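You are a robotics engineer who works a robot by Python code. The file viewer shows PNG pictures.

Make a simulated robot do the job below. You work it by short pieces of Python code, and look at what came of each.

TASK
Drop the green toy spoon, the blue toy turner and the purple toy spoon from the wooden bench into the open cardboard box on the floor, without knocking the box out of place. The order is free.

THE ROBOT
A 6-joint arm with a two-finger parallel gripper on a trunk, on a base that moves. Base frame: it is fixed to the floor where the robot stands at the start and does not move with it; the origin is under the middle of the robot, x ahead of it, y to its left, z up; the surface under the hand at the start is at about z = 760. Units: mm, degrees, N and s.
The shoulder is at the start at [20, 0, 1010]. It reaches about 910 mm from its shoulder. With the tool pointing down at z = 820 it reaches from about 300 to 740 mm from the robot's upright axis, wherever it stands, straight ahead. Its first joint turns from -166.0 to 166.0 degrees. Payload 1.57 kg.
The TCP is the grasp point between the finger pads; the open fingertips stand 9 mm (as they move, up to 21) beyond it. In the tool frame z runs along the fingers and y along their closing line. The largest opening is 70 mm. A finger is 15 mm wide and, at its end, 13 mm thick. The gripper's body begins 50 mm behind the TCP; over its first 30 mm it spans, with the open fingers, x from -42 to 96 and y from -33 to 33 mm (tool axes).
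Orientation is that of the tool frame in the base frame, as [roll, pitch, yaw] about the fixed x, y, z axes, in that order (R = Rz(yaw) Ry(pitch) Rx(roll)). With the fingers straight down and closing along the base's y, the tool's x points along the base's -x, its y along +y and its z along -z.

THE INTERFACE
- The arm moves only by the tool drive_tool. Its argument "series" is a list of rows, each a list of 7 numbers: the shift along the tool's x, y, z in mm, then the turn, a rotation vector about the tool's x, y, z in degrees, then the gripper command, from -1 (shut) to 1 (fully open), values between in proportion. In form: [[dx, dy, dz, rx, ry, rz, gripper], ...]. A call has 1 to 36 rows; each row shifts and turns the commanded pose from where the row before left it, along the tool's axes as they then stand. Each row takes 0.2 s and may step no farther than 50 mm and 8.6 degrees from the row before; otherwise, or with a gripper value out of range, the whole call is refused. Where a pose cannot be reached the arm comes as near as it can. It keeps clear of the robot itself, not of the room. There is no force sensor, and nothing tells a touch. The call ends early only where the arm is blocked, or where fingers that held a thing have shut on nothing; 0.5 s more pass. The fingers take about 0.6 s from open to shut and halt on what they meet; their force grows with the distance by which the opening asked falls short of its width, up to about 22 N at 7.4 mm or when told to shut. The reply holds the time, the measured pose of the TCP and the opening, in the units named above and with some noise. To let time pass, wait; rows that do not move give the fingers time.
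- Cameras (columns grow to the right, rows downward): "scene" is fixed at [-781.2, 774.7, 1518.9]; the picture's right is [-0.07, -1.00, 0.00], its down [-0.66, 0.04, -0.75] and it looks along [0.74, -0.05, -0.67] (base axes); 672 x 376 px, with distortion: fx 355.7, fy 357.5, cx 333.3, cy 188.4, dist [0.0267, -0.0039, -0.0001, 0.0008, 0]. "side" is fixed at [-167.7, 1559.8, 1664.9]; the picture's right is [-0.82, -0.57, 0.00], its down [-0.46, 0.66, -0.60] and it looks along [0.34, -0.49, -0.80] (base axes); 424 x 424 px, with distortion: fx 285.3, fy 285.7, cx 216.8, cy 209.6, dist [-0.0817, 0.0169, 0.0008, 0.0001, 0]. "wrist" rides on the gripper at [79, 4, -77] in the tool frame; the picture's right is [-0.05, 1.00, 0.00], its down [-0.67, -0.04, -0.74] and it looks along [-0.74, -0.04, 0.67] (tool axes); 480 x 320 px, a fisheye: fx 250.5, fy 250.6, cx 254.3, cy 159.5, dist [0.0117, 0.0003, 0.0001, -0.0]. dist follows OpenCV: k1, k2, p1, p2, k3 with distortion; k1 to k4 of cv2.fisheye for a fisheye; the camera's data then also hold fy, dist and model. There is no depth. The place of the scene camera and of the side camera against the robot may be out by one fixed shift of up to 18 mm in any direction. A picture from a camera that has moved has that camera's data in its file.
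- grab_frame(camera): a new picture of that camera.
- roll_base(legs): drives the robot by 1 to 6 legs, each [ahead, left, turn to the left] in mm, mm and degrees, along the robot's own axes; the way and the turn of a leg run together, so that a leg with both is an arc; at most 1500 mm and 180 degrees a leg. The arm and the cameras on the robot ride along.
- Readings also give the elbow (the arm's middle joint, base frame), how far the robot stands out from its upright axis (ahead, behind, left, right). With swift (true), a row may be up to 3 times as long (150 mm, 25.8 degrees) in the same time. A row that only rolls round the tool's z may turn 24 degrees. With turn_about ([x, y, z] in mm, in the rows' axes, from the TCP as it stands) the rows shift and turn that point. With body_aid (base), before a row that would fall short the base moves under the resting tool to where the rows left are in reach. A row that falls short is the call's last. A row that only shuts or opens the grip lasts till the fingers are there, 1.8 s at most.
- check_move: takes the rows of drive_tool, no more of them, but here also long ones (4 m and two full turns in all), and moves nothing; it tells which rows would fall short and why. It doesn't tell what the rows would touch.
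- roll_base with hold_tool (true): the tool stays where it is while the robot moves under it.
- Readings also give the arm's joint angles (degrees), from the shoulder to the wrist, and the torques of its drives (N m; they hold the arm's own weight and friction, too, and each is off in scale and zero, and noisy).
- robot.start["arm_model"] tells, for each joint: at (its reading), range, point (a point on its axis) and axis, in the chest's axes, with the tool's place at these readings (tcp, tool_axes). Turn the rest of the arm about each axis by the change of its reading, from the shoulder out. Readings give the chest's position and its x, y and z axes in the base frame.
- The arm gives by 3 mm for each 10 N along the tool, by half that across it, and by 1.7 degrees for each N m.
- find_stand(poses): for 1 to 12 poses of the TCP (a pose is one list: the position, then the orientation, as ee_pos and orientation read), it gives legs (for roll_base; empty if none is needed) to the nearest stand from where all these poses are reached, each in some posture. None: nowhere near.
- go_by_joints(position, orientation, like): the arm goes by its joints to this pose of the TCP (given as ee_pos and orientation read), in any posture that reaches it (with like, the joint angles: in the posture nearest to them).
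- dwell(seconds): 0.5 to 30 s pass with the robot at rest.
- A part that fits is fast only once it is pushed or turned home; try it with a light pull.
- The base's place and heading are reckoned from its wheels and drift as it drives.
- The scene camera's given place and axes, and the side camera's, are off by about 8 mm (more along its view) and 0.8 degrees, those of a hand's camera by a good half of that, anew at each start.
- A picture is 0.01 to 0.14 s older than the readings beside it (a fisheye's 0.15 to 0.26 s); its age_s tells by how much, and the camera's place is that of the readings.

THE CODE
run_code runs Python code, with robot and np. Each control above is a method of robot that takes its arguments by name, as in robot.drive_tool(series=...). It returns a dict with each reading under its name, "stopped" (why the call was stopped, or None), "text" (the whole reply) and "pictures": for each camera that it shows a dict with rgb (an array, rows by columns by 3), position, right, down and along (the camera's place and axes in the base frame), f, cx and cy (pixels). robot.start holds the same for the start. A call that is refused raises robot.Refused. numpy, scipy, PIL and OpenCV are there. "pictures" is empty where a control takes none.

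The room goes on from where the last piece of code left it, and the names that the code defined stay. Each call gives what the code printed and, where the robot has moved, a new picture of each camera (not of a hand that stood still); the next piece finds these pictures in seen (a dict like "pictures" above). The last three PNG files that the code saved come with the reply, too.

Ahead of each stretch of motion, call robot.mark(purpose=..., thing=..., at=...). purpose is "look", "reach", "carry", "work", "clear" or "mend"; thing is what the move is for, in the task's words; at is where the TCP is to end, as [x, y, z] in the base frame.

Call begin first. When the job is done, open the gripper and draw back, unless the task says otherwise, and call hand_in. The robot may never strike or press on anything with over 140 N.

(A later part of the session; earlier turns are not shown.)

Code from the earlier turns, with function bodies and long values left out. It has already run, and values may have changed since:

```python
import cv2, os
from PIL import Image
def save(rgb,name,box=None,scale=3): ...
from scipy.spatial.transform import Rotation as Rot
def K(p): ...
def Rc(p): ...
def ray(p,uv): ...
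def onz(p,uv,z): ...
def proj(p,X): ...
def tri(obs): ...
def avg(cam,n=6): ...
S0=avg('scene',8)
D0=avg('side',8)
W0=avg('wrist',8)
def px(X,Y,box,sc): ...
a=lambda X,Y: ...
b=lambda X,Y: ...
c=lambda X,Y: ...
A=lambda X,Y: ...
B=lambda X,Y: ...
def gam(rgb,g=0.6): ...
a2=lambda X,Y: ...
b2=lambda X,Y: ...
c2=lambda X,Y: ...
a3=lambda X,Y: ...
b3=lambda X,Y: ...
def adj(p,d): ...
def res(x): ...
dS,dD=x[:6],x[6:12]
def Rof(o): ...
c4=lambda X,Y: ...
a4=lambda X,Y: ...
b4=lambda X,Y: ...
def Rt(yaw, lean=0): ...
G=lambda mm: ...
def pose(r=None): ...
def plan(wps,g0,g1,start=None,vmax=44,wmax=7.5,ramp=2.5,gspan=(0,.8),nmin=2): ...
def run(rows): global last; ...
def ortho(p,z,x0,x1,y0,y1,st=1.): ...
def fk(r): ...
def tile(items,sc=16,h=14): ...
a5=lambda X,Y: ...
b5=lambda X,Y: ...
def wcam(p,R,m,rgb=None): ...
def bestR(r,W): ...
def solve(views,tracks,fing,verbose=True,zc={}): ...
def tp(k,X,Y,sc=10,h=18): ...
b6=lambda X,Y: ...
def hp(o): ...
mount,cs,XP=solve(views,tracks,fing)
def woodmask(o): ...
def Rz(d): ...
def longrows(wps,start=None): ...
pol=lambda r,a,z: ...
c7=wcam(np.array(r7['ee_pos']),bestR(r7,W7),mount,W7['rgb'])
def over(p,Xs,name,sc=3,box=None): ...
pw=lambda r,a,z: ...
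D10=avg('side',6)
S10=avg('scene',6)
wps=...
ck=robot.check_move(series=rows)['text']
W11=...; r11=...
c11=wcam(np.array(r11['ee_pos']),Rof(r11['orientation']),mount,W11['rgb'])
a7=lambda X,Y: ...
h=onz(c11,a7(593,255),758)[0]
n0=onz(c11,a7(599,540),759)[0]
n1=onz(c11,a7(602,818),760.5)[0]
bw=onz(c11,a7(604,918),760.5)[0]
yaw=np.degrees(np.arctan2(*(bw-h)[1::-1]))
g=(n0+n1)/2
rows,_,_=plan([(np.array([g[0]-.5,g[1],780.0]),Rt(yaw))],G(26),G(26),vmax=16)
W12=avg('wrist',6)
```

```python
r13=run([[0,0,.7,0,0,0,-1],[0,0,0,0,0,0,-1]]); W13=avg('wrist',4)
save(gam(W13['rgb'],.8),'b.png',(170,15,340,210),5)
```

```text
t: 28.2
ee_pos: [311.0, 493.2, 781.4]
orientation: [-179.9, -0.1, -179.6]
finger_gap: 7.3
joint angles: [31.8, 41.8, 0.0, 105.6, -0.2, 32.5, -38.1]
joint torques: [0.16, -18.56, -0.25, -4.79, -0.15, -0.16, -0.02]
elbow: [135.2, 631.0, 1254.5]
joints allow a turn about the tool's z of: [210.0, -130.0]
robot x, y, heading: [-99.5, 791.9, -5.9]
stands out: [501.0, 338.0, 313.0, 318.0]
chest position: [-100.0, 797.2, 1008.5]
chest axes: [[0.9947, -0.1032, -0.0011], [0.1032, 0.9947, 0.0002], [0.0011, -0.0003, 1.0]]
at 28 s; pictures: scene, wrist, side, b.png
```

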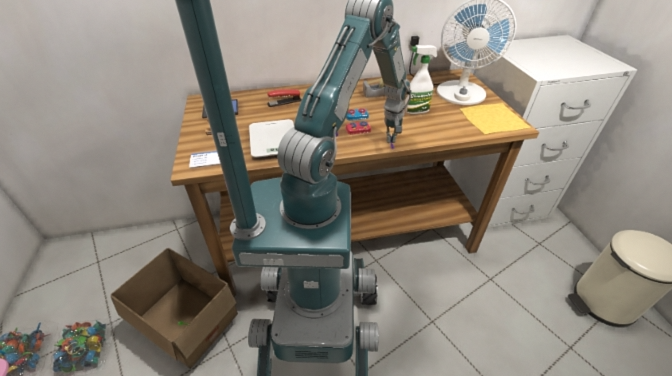

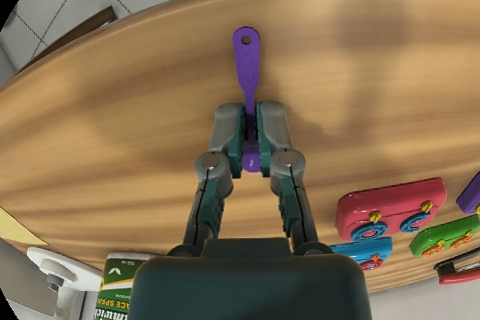

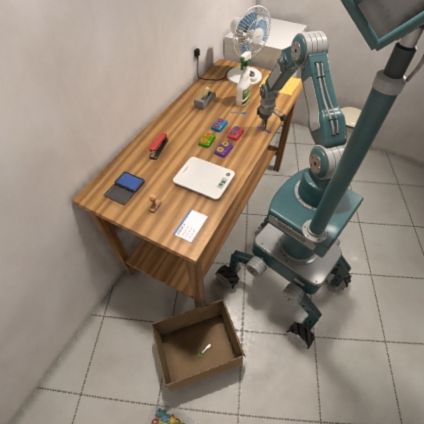

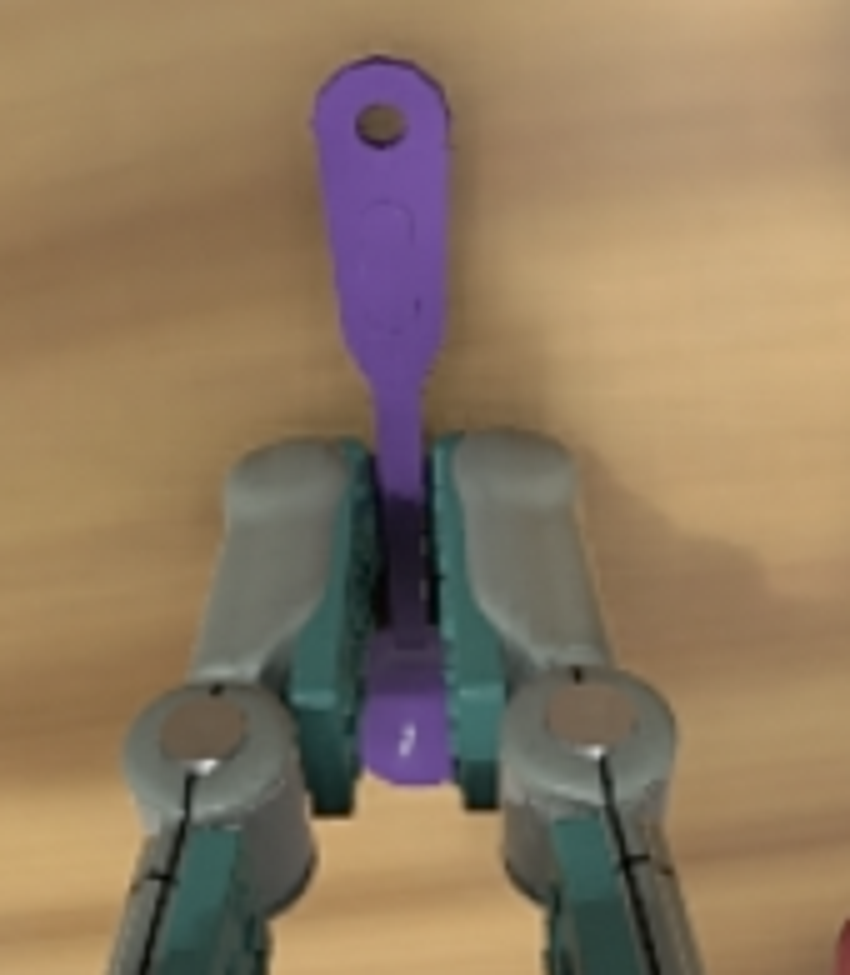

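```python
p,R=pose(); R=Rt(0.7)
tobox=[(pw(440,20,865),Rt(40)),(pw(465,55,865),Rt(62)),(pw(515,76.5,810),Rt(75,4)),(pw(585,77,560),Rt(77,15)),(pw(600,77,368),Rt(77,23))]
wps=[(p+[-2,3,35],R),(pw(460,-20,858),Rt(12))]+tobox
rows,Pk,_=plan(wps,-1,-1,start=(p,R),vmax=45)
ck=robot.check_move(series=rows[:36])['text']; print(len(rows),ck)
if ck.startswith('every') and len(rows)<=36:
    robot.mark(purpose='carry',thing='purple toy spoon',at=[54,1382,368])
    r14=run(rows)
```

```text
34 every row is in reach
t: 36.0
ee_pos: [56.8, 1378.5, 360.8]
orientation: [-180.0, 22.5, -103.2]
finger_gap: 7.3
joint angles: [-82.7, 112.4, 0.0, 39.0, -0.7, 5.9, 0.7]
joint torques: [-0.09, -23.98, -0.09, -5.82, -0.16, -0.51, 0.06]
elbow: [-6.4, 1106.8, 837.4]
joints allow a turn about the tool's z of: [180.0, -180.0]
robot x, y, heading: [-99.5, 791.9, -5.9]
stands out: [350.0, 337.0, 612.0, 314.0]
chest position: [-98.6, 800.6, 1008.6]
chest axes: [[0.9947, -0.1032, -0.0003], [0.1032, 0.9947, -0.0032], [0.0006, 0.0031, 1.0]]
at 36 s; pictures: scene, wrist, side
```

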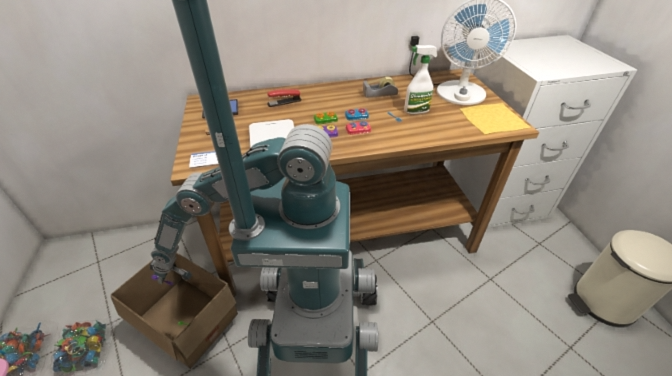

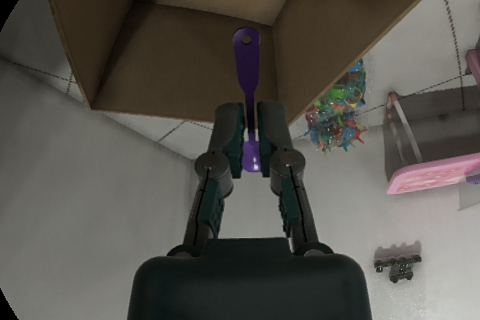

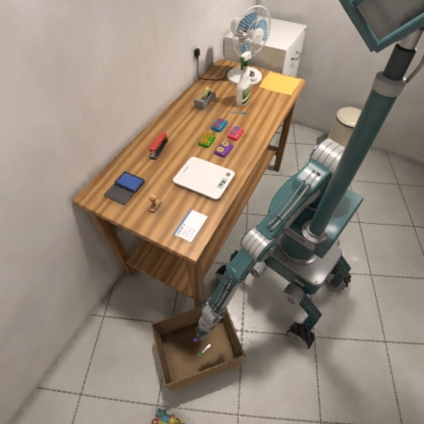

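```python
robot.mark(purpose='clear',thing='purple toy spoon',at=[57,1378,361])
r15=run([[0,0,0,0,0,0,G(28)]])
D10=avg('side',8); S10=avg('scene',8)
save(gam(D10['rgb'],.8),'a.png',(135,275,260,400),6)
def crop(rgb,box,sc): 
    im=Image.fromarray(np.asarray(rgb).astype(np.uint8)).crop(box); return np.array(im.resize((im.width*sc,im.height*sc),Image.BICUBIC))
save(np.hstack([crop(S10['rgb'],(385,35,455,125),10),crop(D10['rgb'],(220,40,270,130),10)]),'b.png',None,1)
save(W0['rgb'],'c.png',(340,80,480,270),6)
```

```text
t: 36.8
ee_pos: [56.9, 1378.3, 361.0]
orientation: [179.9, 22.7, -102.9]
finger_gap: 27.8
joint angles: [-82.7, 112.3, 0.0, 39.4, 1.4, 5.5, -1.7]
joint torques: [0.0, -23.15, 0.03, -5.66, -0.17, -0.42, 0.02]
elbow: [-6.8, 1106.2, 835.8]
joints allow a turn about the tool's z of: [180.0, -180.0]
robot x, y, heading: [-99.5, 791.9, -5.9]
stands out: [350.0, 337.0, 613.0, 314.0]
chest position: [-98.6, 800.6, 1008.6]
chest axes: [[0.9947, -0.1032, -0.0003], [0.1032, 0.9947, -0.0032], [0.0006, 0.0031, 1.0]]
at 37 s; pictures: scene, wrist, side, a.png, b.png, c.png
```

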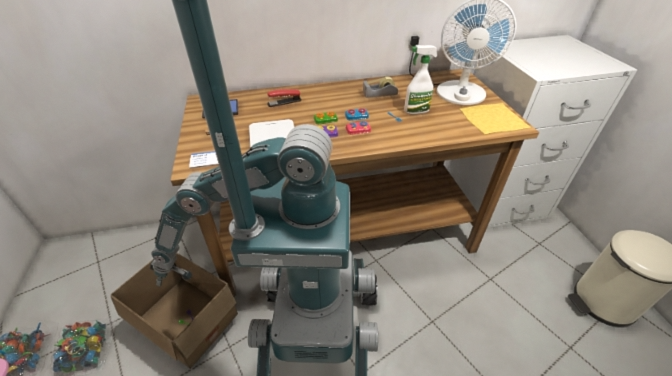

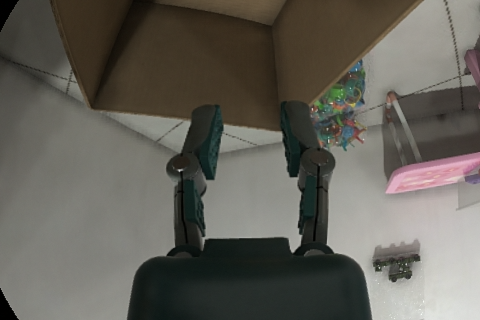

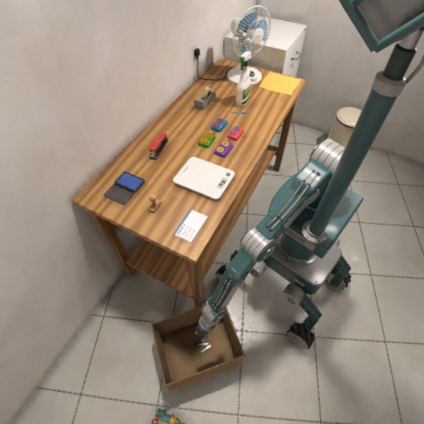

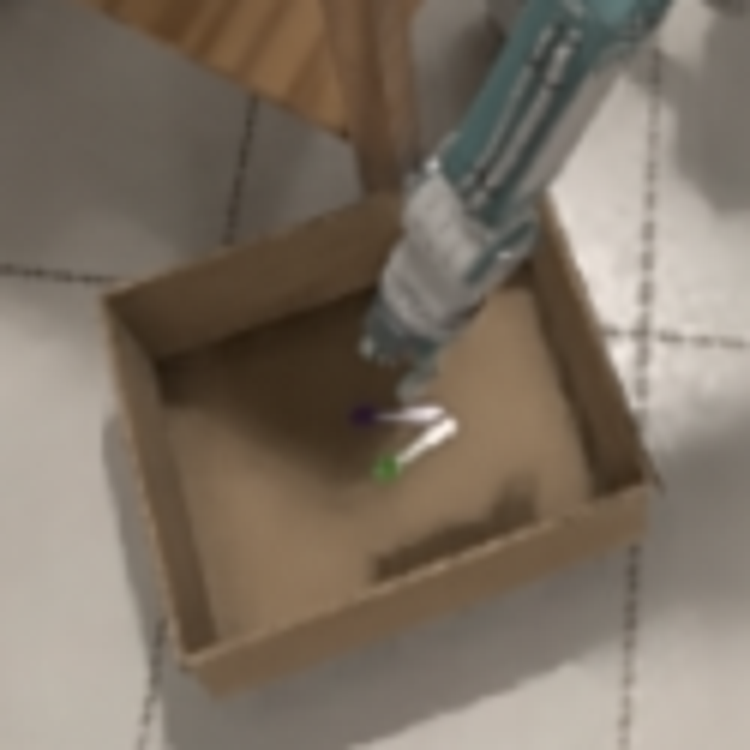

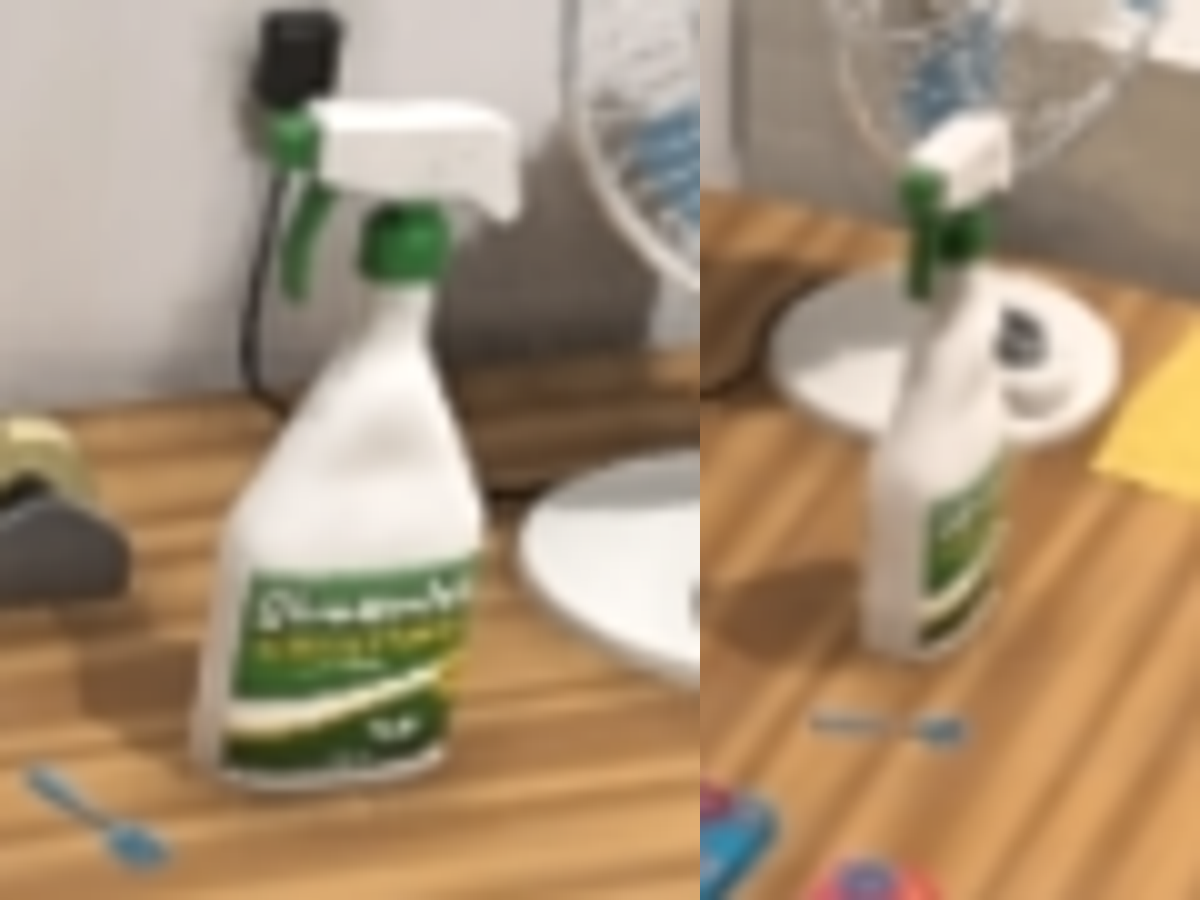

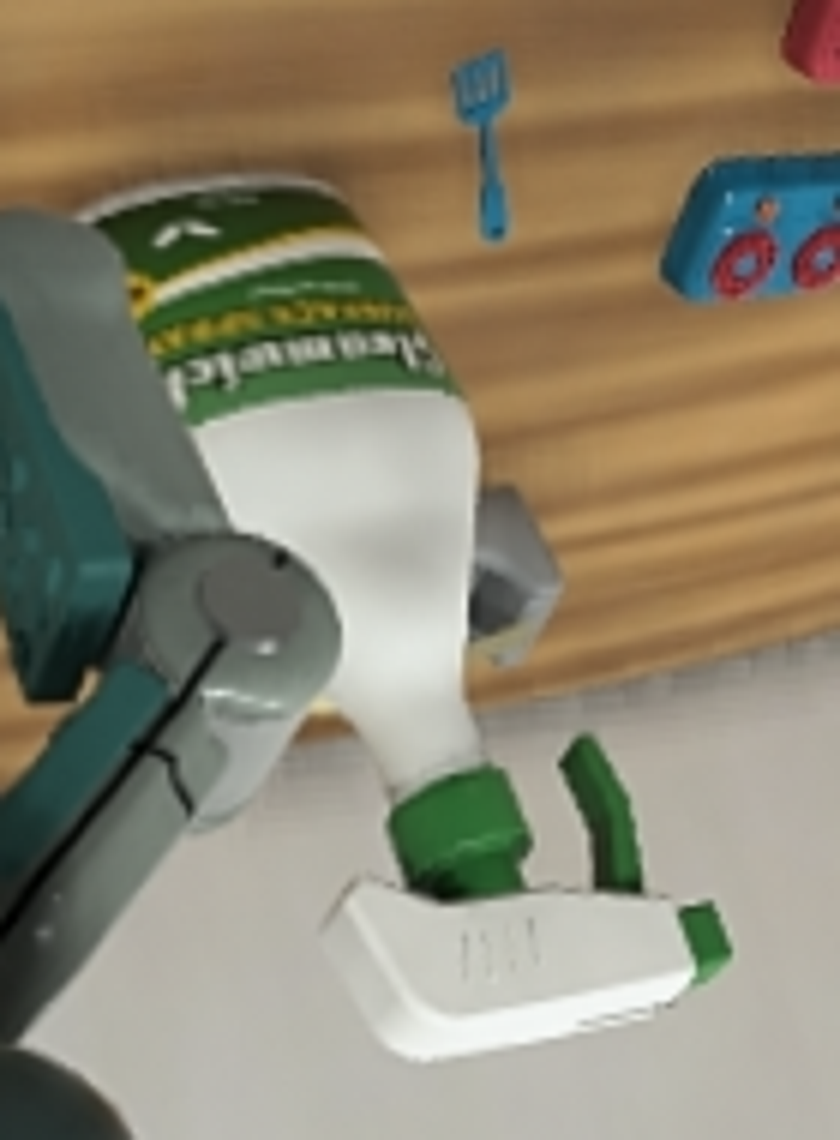

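```python
S2=adj(S10,dS-[0,10,0,0,0,0]); D2=adj(D10,dD-[0,10,0,0,0,0])
sa=lambda X,Y:px(X,Y,(385,35),10); da=lambda X,Y:px(X-700,Y,(220,40),10); wa=lambda X,Y:px(X,Y,(340,80),6)
BT={}
for k,o in {'nozzle':(sa(278,138),da(916,193),wa(722,935)),'trig':(sa(292,298),da(918,296),wa(575,748)),'cap':(sa(405,240),da(962,235),wa(458,825)),'thead':(sa(137,846),da(942,730),wa(482,87)),'tend':(sa(28,770),da(810,720),wa(495,242))}.items():
    X,e=tri(list(zip((S2,D2,cs[0]),o))); BT[k]=X; print(k,X,e)
print('base, new frame',onz(c11,[B(335,705),B(400,694),B(490,702),B(522,712)],757))
print('base, old frame',onz(c7,[B(50,490),B(30,545)],757),onz(cs[2],[B(1022,700),B(990,675),B(735,680)],757))
print('label corner',tri([(S2,sa(250,575)),(D2,da(930,503)),(cs[0],wa(455,397))]))
print('turner from view 7',onz(c7,[B(138,505),B(147,568)],759))
save(gam(np.hstack([ortho(q,759,430,550,370,490,.3) for q in (cs[0],cs[1],c7,c11)]),.8),'a.png',None,1)
```

```text
nozzle [ 509.4  393.6 1020.6] [array([0.1, 0.6]), array([-0.1,  0.2]), array([0.3, 2.1])]
trig [515.  377.1 960.7] [array([0.4, 0. ]), array([-0.1,  0.4]), array([0.4, 1. ])]
cap [517.3 335.7 976.5] [array([0.5, 1. ]), array([-0.3, -0.1]), array([1.1, 1.6])]
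thead [458.  424.3 761.6] [array([0.3, 0.2]), array([-0.1,  0.1]), array([0.5, 0.5])]
tend [520.1 456.9 762.1] [array([0.4, 0.2]), array([-0.1,  0.1]), array([0.5, 0.4])]
base, new frame [[526.5 288.3 757. ]
 [507.1 333.2 757. ]
 [508.7 375.8 757. ]
 [517.2 387.9 757. ]]
base, old frame [[516.2 387.2 757. ]
 [609.1 397.5 757. ]] [[517.1 396.7 757. ]
 [501.1 372.3 757. ]
 [525.8 289.6 757. ]]
label corner (array([499.5, 380.6, 856.1]), [array([0.7, 0.2]), array([-0.2,  0.3]), array([0.9, 0.9])])
turner from view 7 [[456.4 426.7 759. ]
 [514.7 457.6 759. ]]
at 37 s; pictures: a.png
```

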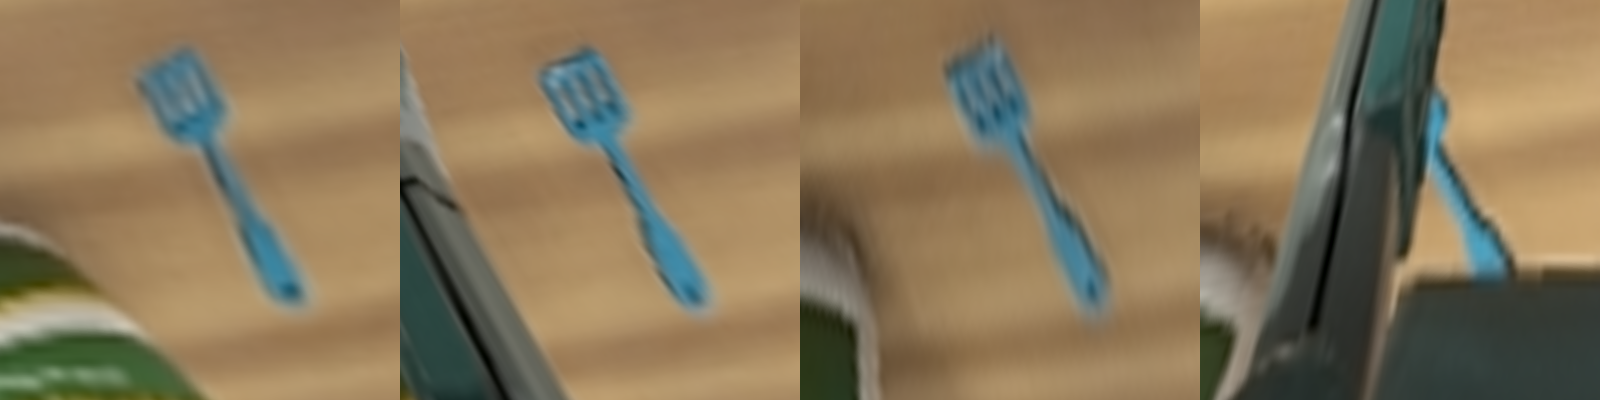

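```python
p,_=pose(); R=Rot.from_matrix([Rof(r14['orientation']),Rof(r15['orientation'])]).mean().as_matrix()
wps=[(pw(585,77,560),Rt(77,15)),(pw(515,76.5,810),Rt(75,5)),(pw(475,55,868),Rt(65,3)),(pw(485,20,872),Rt(50,6)),(pw(560,-15,862),Rt(34,13)),(np.array([468,446,822.]),Rt(29,15))]
rows,Pk,_=plan(wps,G(28),G(24),start=(p,R),gspan=(.6,.62),vmax=46)
ck=robot.check_move(series=rows[:36])['text']; print(len(rows),ck)
if ck.startswith('every') and len(rows)<=36:
    robot.mark(purpose='reach',thing='blue toy turner',at=[482,444,783])
    r16=run(rows); W16=avg('wrist',8)
    save(gam(W16['rgb'],.8),'a.png',(170,0,340,170),7)
    S16=avg('scene',6); D16=avg('side',6)
    save(np.hstack([crop(S16['rgb'],(365,25,455,135),9),crop(D16['rgb'],(215,25,285,135),9)]),'b.png',None,1)
```

```text
35 every row is in reach
t: 45.0
ee_pos: [465.3, 448.0, 822.0]
orientation: [179.6, 15.3, -151.0]
finger_gap: 24.1
joint angles: [30.8, 53.8, 0.0, 73.0, 18.9, 48.4, -77.8]
joint torques: [-0.37, -25.7, -0.13, -7.7, 0.25, -0.12, -0.01]
elbow: [170.7, 606.0, 1193.2]
joints allow a turn about the tool's z of: [250.0, -90.0]
robot x, y, heading: [-99.5, 791.9, -5.9]
stands out: [629.0, 338.0, 313.0, 380.0]
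chest position: [-99.5, 798.0, 1009.3]
chest axes: [[0.9947, -0.1032, -0.0016], [0.1032, 0.9947, 0.0006], [0.0015, -0.0008, 1.0]]
at 45 s; pictures: scene, wrist, side, a.png, b.png
```

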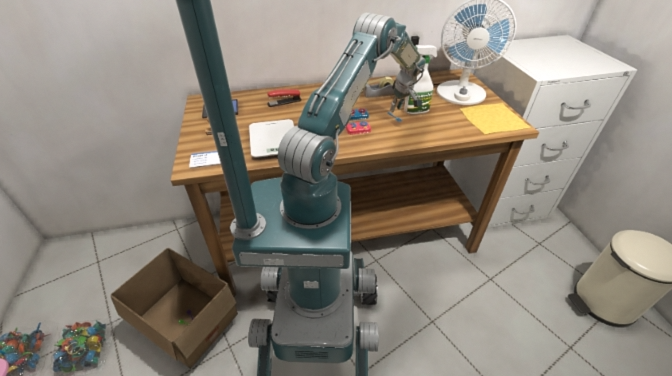

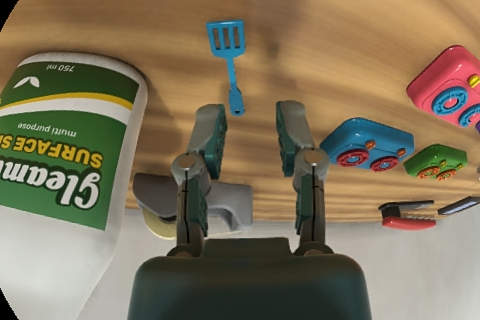

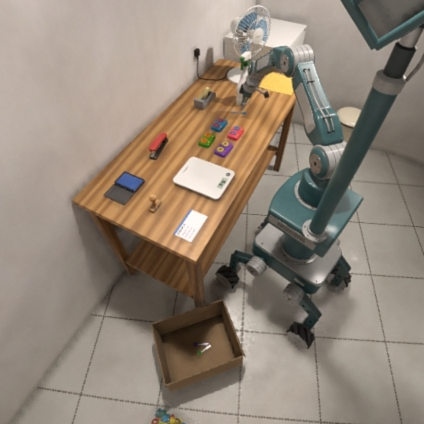

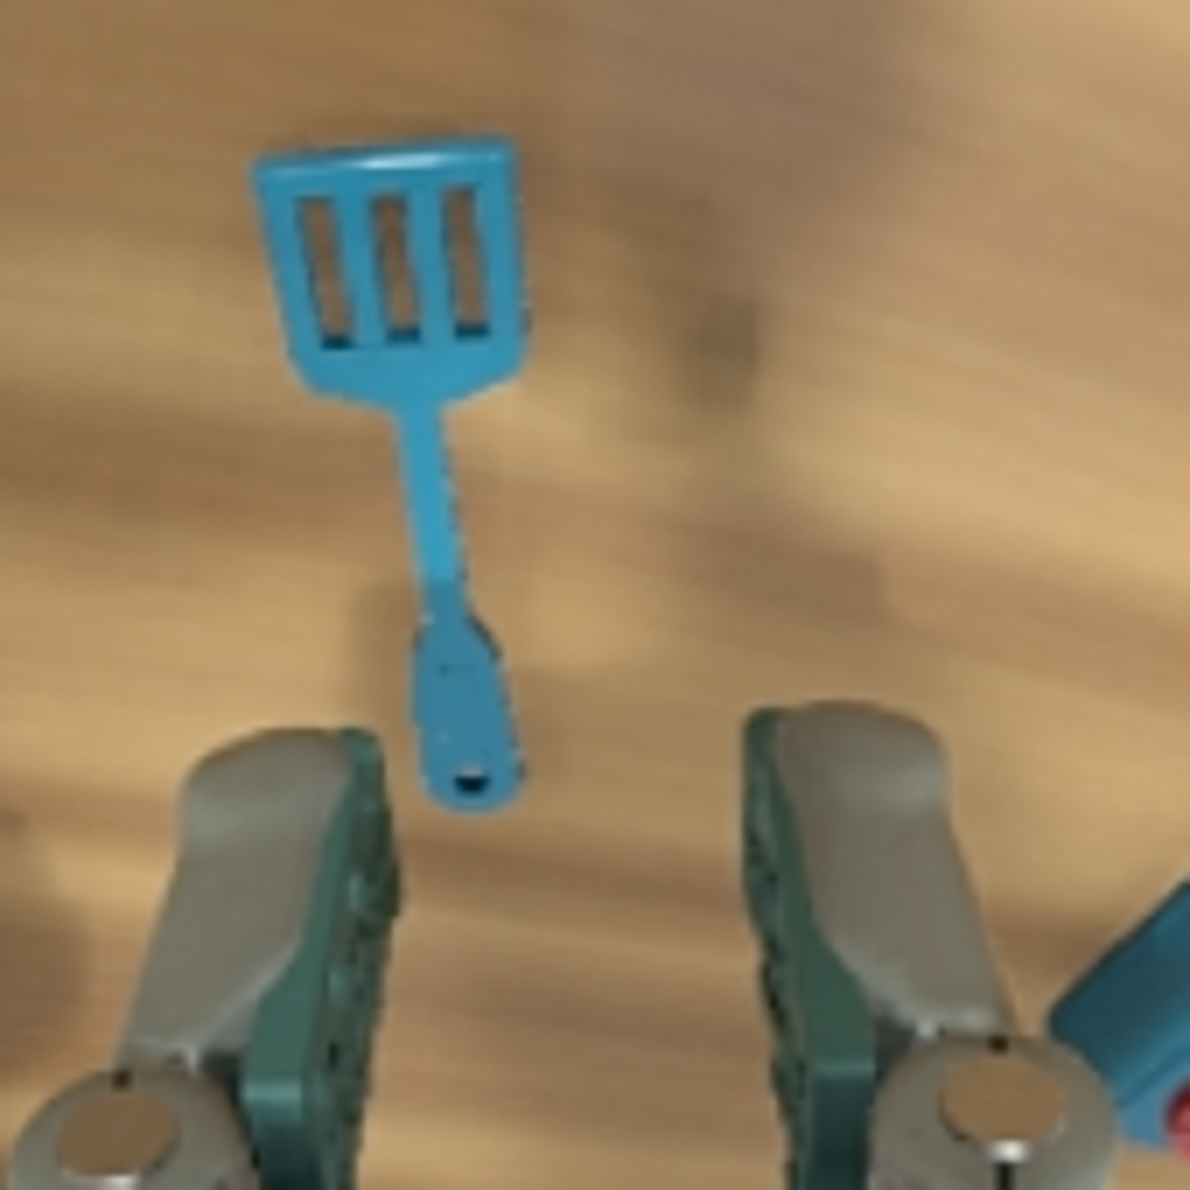

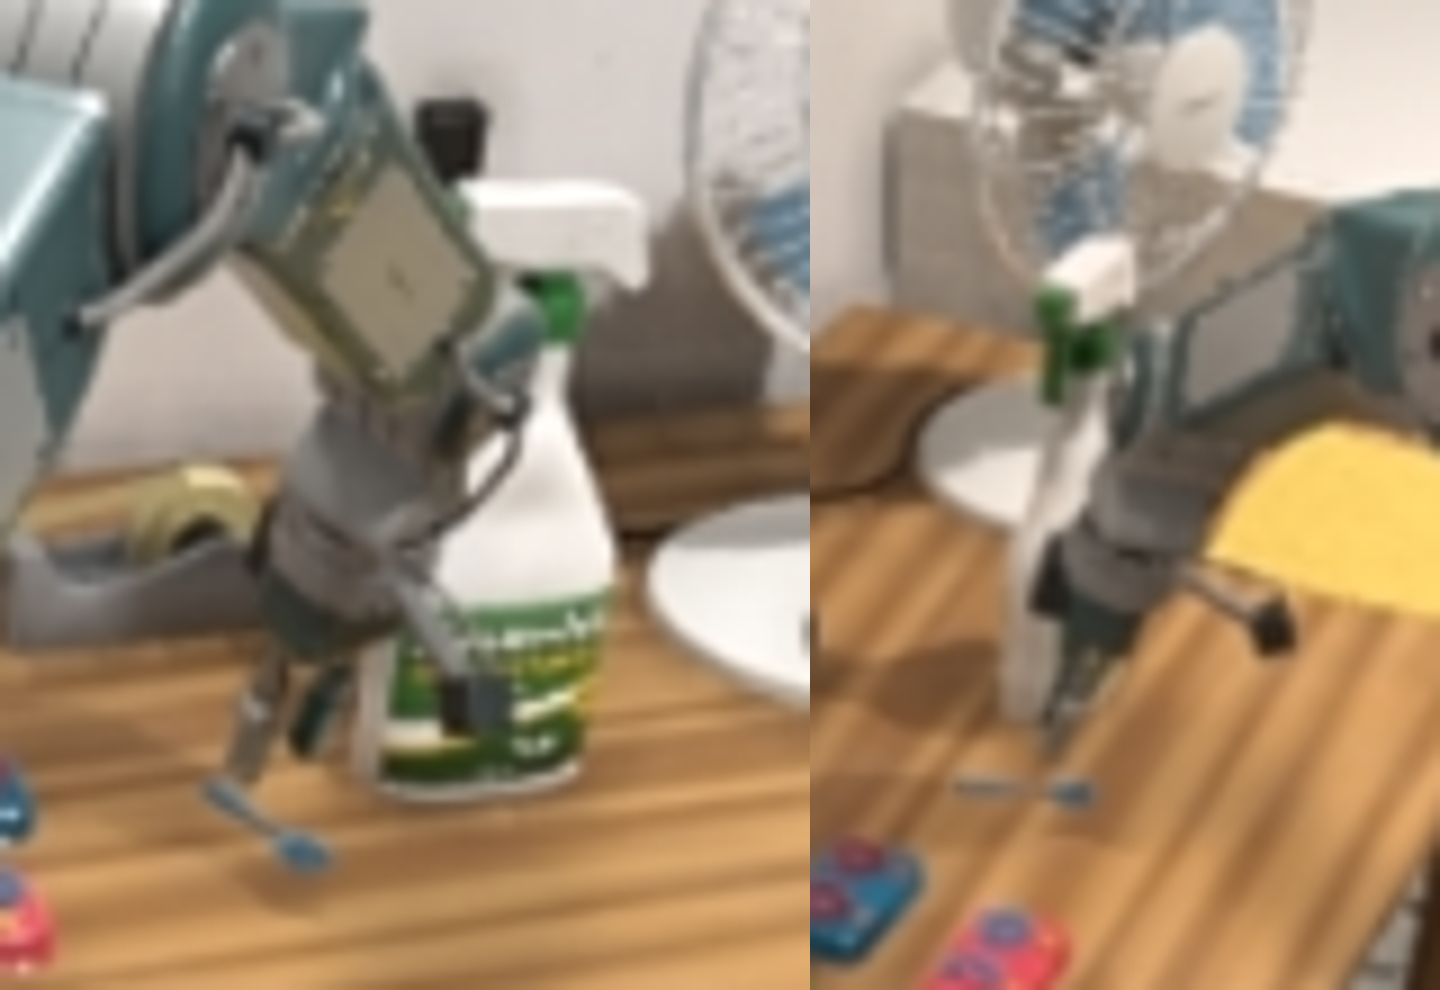

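```python
c16=wcam(np.array(r16['ee_pos']),Rof(r16['orientation']),mount,W16['rgb'])
tip0=onz(c16,a7(384,145),757)[0]; n0=onz(c16,a7(418,410),758.5)[0]; bend=onz(c16,a7(443,582),761.5)[0]; n1=onz(c16,a7(448,616),761)[0]; h=onz(c16,a7(471,778),758.5)[0]
yaw=np.degrees(np.arctan2(*(h-tip0)[1::-1])); u=np.array([np.cos(np.radians(yaw)),np.sin(np.radians(yaw)),0]); v=np.array([-u[1],u[0],0])
print(tip0,n0,bend,n1,h,yaw,[(q-n0)@u for q in (bend,n1,h)])
bb=onz(c16,[(148,84),(140,70),(120,59),(80,54)],757); print(bb,(bb-n0)@u,(bb-n0)@v)
lc=onz(c16,[(104,230)],853); print(lc,(lc-n0)@u,(lc-n0)@v)
# side profile of the turner from the earlier low views
def prof(p,o,uu):
    U,Z=np.meshgrid(np.arange(-20,80,.08),np.arange(775,745,-.08))
    X=o[None,None,:]*[1,1,0]+U[...,None]*uu+Z[...,None]*np.array([0,0,1.])
    uv=proj(p,X.reshape(-1,3)).reshape(*U.shape,2).astype(np.float32)
    return np.clip(cv2.remap(np.asarray(p['rgb']).astype(np.float32),uv[...,0],uv[...,1],cv2.INTER_CUBIC),0,255)
uu=(XP['bhole']-XP['bhead'])*[1,1,0]; uu/=np.linalg.norm(uu)
save(gam(np.vstack([prof(cs[i],XP['bhead'],uu) for i in (2,3)]),.8),'a.png',None,1)
```

```text
[453.9 428.9 757. ] [476.5 441.  758.5] [492.2 449.9 761.5] [496.7 452.2 761. ] [521.6 465.1 758.5] 28.154438628341996 [np.float64(18.092847274566036), np.float64(23.18726040105861), np.float64(51.20133593098482)]
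[[518.2 397.8 757. ]
 [506.5 390.8 757. ]
 [500.6 376.7 757. ]
 [502.9 348.6 757. ]] [ 16.4   2.8  -9.1 -20.3] [-57.8 -58.4 -68.  -93.9]
[[533.6 388.8 853. ]] [25.7] [-73.]
at 45 s; pictures: a.png
```

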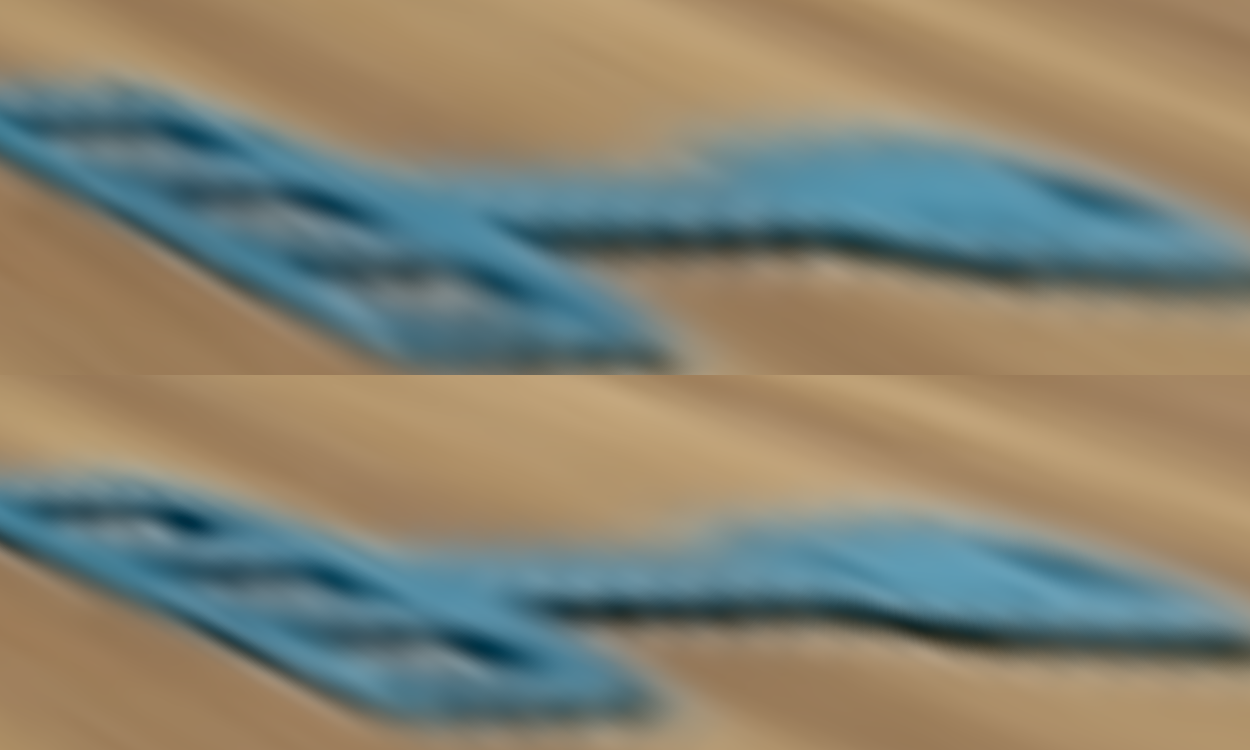

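```python
n0=onz(c16,a7(418,410),759.5)[0]; n1=onz(c16,a7(448,616),759.5)[0]
tip0=onz(c16,a7(384,145),758.5)[0]; h=onz(c16,a7(471,778),759.5)[0]; yaw=np.degrees(np.arctan2(*(h-tip0)[1::-1]))
g=(n0+n1)/2-u*21*np.sin(np.radians(8)); g[2]=781.0; print(n0,n1,g,yaw)
rows,Pk,_=plan([(g-Rt(yaw,8)[:,2]*12,Rt(yaw,8.5)),(g,Rt(yaw,8))],G(24),G(24),vmax=15,wmax=3)
ck=robot.check_move(series=rows)['text']; print(len(rows),ck)
r17=run(rows); W17=avg('wrist',8)
save(gam(W17['rgb'],.8),'a.png',(170,15,340,210),6)
S16=avg('scene',6); D16=avg('side',6)
save(np.hstack([crop(S16['rgb'],(365,25,455,135),7),crop(D16['rgb'],(215,25,285,135),7)]),'b.png',None,1)
```

```text
[475.7 440.7 759.5] [498.2 452.8 759.5] [484.4 445.4 781. ] 28.108953203532703
6 every row is in reach
t: 46.4
ee_pos: [484.3, 444.2, 782.7]
orientation: [-179.6, 8.2, -151.7]
finger_gap: 24.1
joint angles: [28.0, 61.4, 0.0, 64.1, 9.0, 50.6, -67.6]
joint torques: [0.3, -24.71, 0.01, -6.36, -0.02, 0.08, -0.06]
elbow: [199.1, 606.8, 1151.0]
joints allow a turn about the tool's z of: [240.0, -100.0]
robot x, y, heading: [-99.5, 791.9, -5.9]
stands out: [659.0, 338.0, 313.0, 363.0]
chest position: [-99.4, 798.0, 1009.3]
chest axes: [[0.9947, -0.1032, -0.0016], [0.1032, 0.9947, 0.0006], [0.0016, -0.0007, 1.0]]
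at 46 s; pictures: scene, wrist, side, a.png, b.png
```

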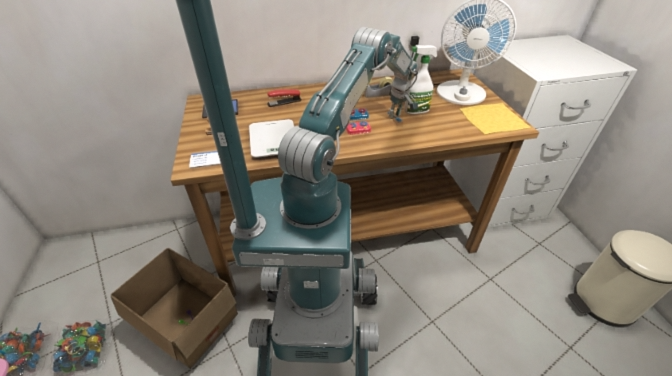

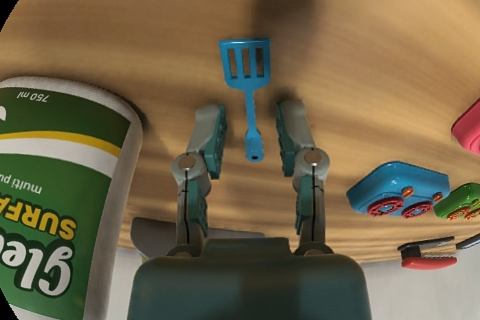

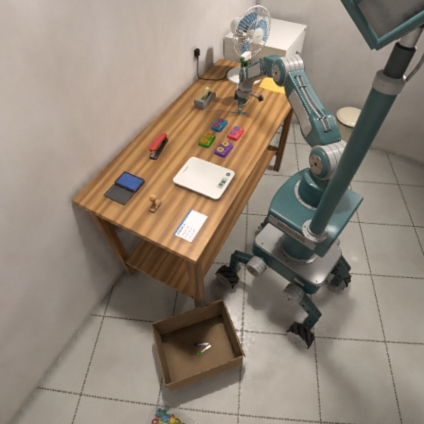

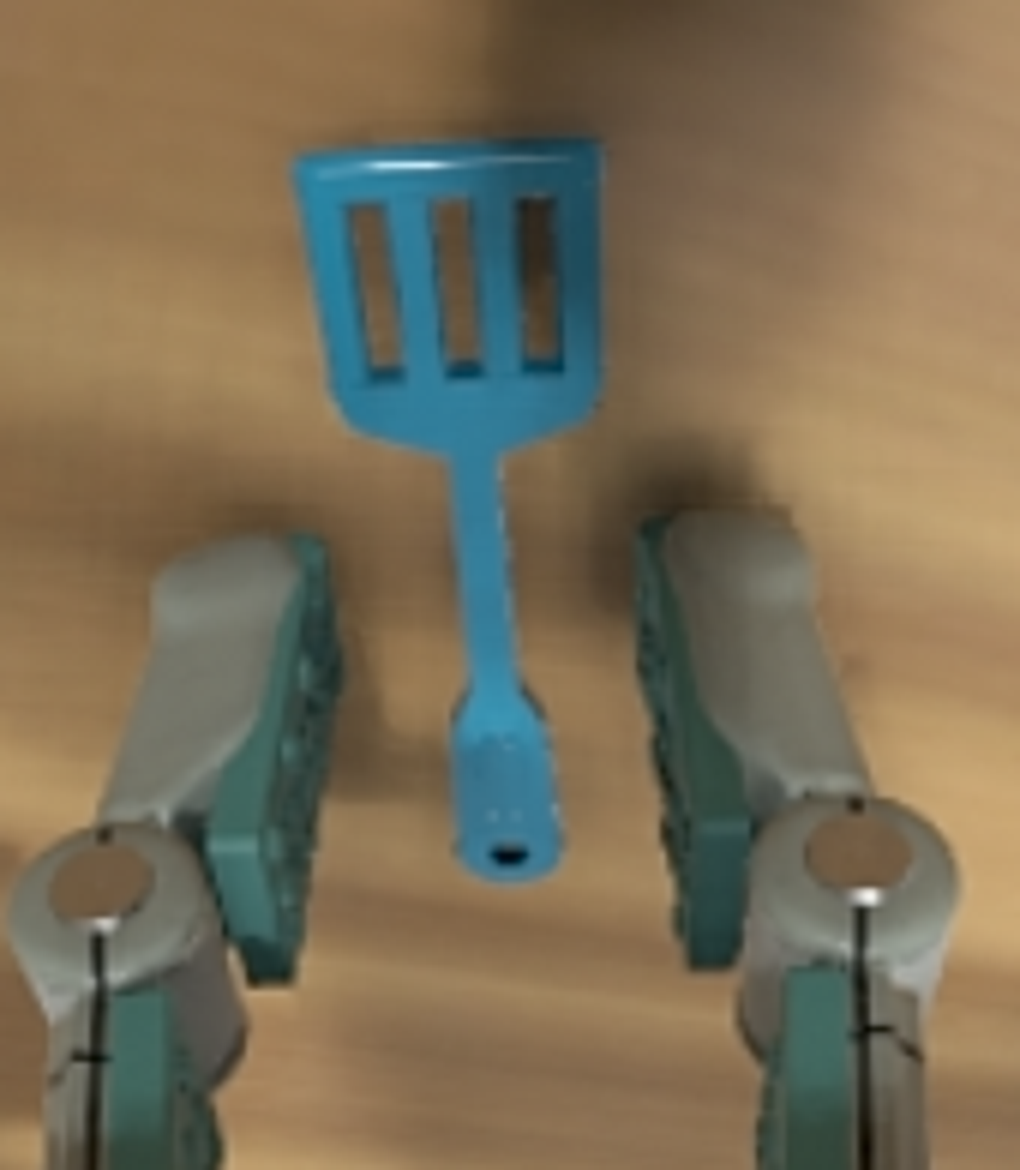

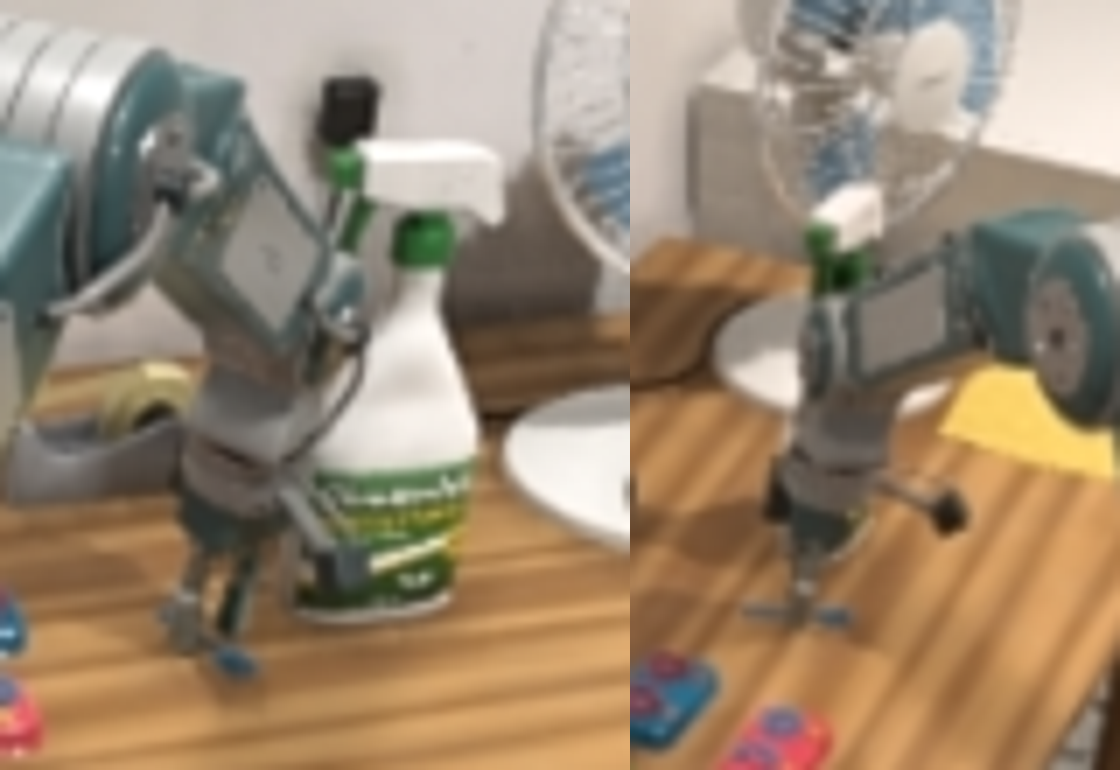

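```python
r18=run([[0,0,0,0,0,0,-1]]); W18=avg('wrist',4)
save(gam(W18['rgb'],.8),'a.png',(170,15,340,210),5)
```

```text
t: 47.2
ee_pos: [486.4, 444.4, 782.1]
orientation: [-179.7, 8.1, -151.7]
finger_gap: 6.2
joint angles: [27.9, 61.4, 0.0, 64.1, 9.0, 50.6, -67.5]
joint torques: [0.27, -25.2, -0.57, -6.79, -0.07, -0.2, -0.02]
elbow: [199.1, 606.8, 1151.0]
joints allow a turn about the tool's z of: [240.0, -100.0]
robot x, y, heading: [-99.5, 791.9, -5.9]
stands out: [659.0, 338.0, 313.0, 362.0]
chest position: [-99.5, 798.2, 1009.3]
chest axes: [[0.9947, -0.1032, -0.0016], [0.1032, 0.9947, 0.0004], [0.0015, -0.0006, 1.0]]
at 47 s; pictures: scene, wrist, side, a.png
```

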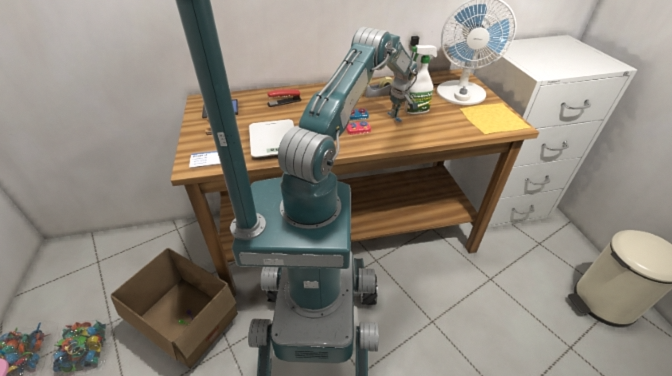

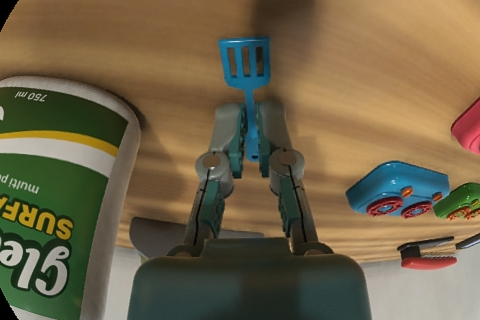

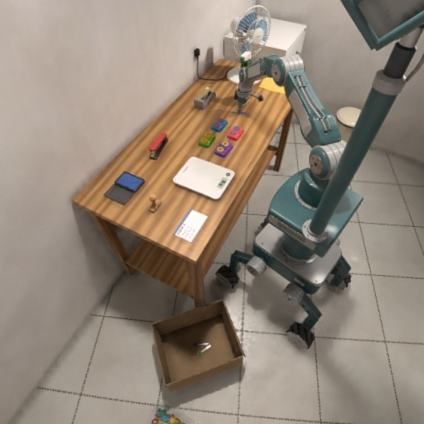

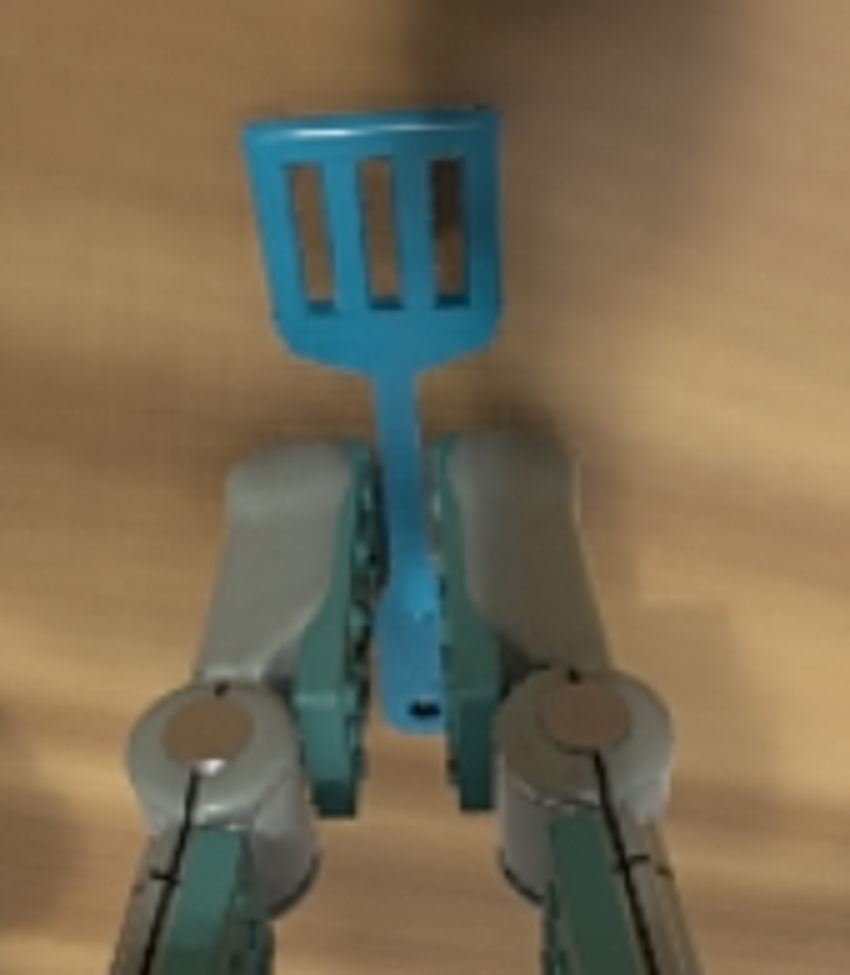

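```python
p=np.array([485.,444.6,781.3]); R=Rt(28.2,8)
wps=[(np.array([473,446,818.]),Rt(28.5,11)),(pw(570,-22,865),Rt(33,10)),(pw(480,20,872),Rt(50,6)),(pw(470,55,868),Rt(64,4)),(pw(515,76.8,812),Rt(75,6)),(pw(585,77,560),Rt(77,15)),(pw(600,77,368),Rt(77,23))]
rows,Pk,_=plan(wps,-1,-1,start=(p,R),vmax=46)
ck=robot.check_move(series=rows[:36])['text']; print(len(rows),ck); print(Pk[:7])
if ck.startswith('every') and len(rows)<=36:
    robot.mark(purpose='carry',thing='blue toy turner',at=[54,1382,368])
    r19=run(rows)
```

```text
36 every row is in reach
[[485.  444.6 781.3]
 [480.8 444.8 795. ]
 [470.1 448.7 824.8]
 [461.1 486.1 846.6]
 [455.4 529.1 857.9]
 [449.4 573.1 864.3]
 [441.4 617.1 866.3]]
t: 54.9
ee_pos: [57.0, 1380.6, 361.6]
orientation: [-179.7, 22.9, -103.0]
finger_gap: 6.2
joint angles: [-82.8, 112.4, 0.0, 39.2, -3.2, 5.3, 3.2]
joint torques: [0.59, -24.2, -0.26, -5.29, -0.18, -0.58, 0.04]
elbow: [-7.9, 1107.2, 834.4]
joints allow a turn about the tool's z of: [170.0, -180.0]
robot x, y, heading: [-99.5, 791.9, -5.9]
stands out: [350.0, 337.0, 612.0, 314.0]
chest position: [-99.2, 800.7, 1008.0]
chest axes: [[0.9947, -0.1032, -0.0003], [0.1032, 0.9947, -0.0032], [0.0006, 0.0032, 1.0]]
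at 55 s; pictures: scene, wrist, side
```

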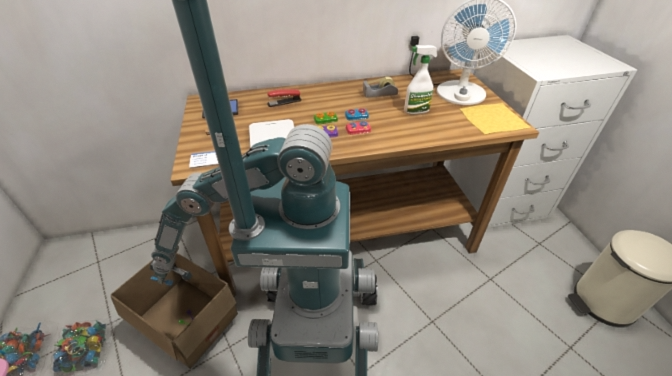

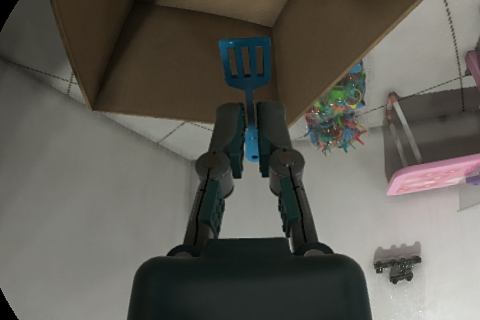

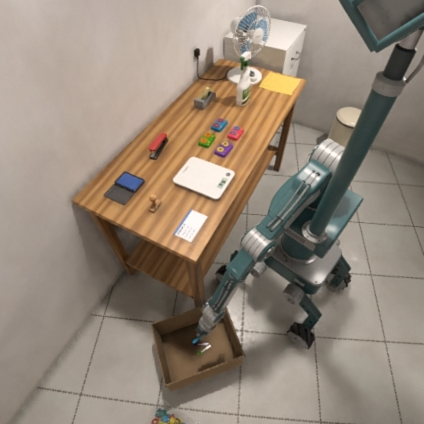

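```python
end=pw(470,79,650)
robot.mark(purpose='clear',thing='blue toy turner',at=[float(q) for q in end.round()])
r20=run([[0,0,0,0,0,0,1]])
rows,Pk,_=plan([(end,Rt(77,0))],1,1)
ck=robot.check_move(series=rows)['text']; print(len(rows),ck)
if ck.startswith('every'): r21=run(rows)
Df=avg('side',8); Sf=avg('scene',8); Wf=avg('wrist',6)
save(np.hstack([crop(gam(D0['rgb'],.8),(135,285,260,410),6),crop(gam(Df['rgb'],.8),(135,285,260,410),6)]),'a.png',None,1)
save(np.vstack([crop(S0['rgb'],(160,0,560,190),4),crop(Sf['rgb'],(160,0,560,190),4)]),'b.png',None,1)
save(gam(Wf['rgb'],.7),'c.png',(120,0,380,140),5)
```

```text
t: 56.4
ee_pos: [56.4, 1377.5, 360.5]
orientation: [-179.7, 22.8, -103.1]
finger_gap: 69.5
joint angles: [-82.7, 112.1, 0.0, 40.0, -2.8, 5.0, 2.7]
joint torques: [0.48, -23.94, -0.3, -5.5, -0.01, -0.53, -0.06]
elbow: [-7.6, 1108.5, 836.4]
joints allow a turn about the tool's z of: [170.0, -180.0]
robot x, y, heading: [-99.5, 791.9, -5.9]
stands out: [350.0, 337.0, 610.0, 314.0]
chest position: [-99.2, 800.6, 1008.0]
chest axes: [[0.9947, -0.1032, -0.0003], [0.1032, 0.9947, -0.0032], [0.0006, 0.0031, 1.0]]
10 every row is in reach
t: 58.8
ee_pos: [9.5, 1260.9, 650.6]
orientation: [-179.9, 0.1, -102.9]
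finger_gap: 69.5
joint angles: [-85.0, 57.3, 0.0, 104.7, -0.2, 17.8, 2.3]
joint torques: [-0.49, -22.03, -0.35, -3.81, -0.18, 0.16, 0.05]
elbow: [-17.8, 1114.6, 1171.9]
joints allow a turn about the tool's z of: [170.0, -170.0]
robot x, y, heading: [-99.5, 791.9, -5.9]
stands out: [350.0, 337.0, 520.0, 314.0]
chest position: [-99.3, 800.4, 1008.0]
chest axes: [[0.9947, -0.1032, -0.0002], [0.1032, 0.9947, -0.0029], [0.0005, 0.0029, 1.0]]
at 59 s; pictures: scene, wrist, side, a.png, b.png, c.png
```

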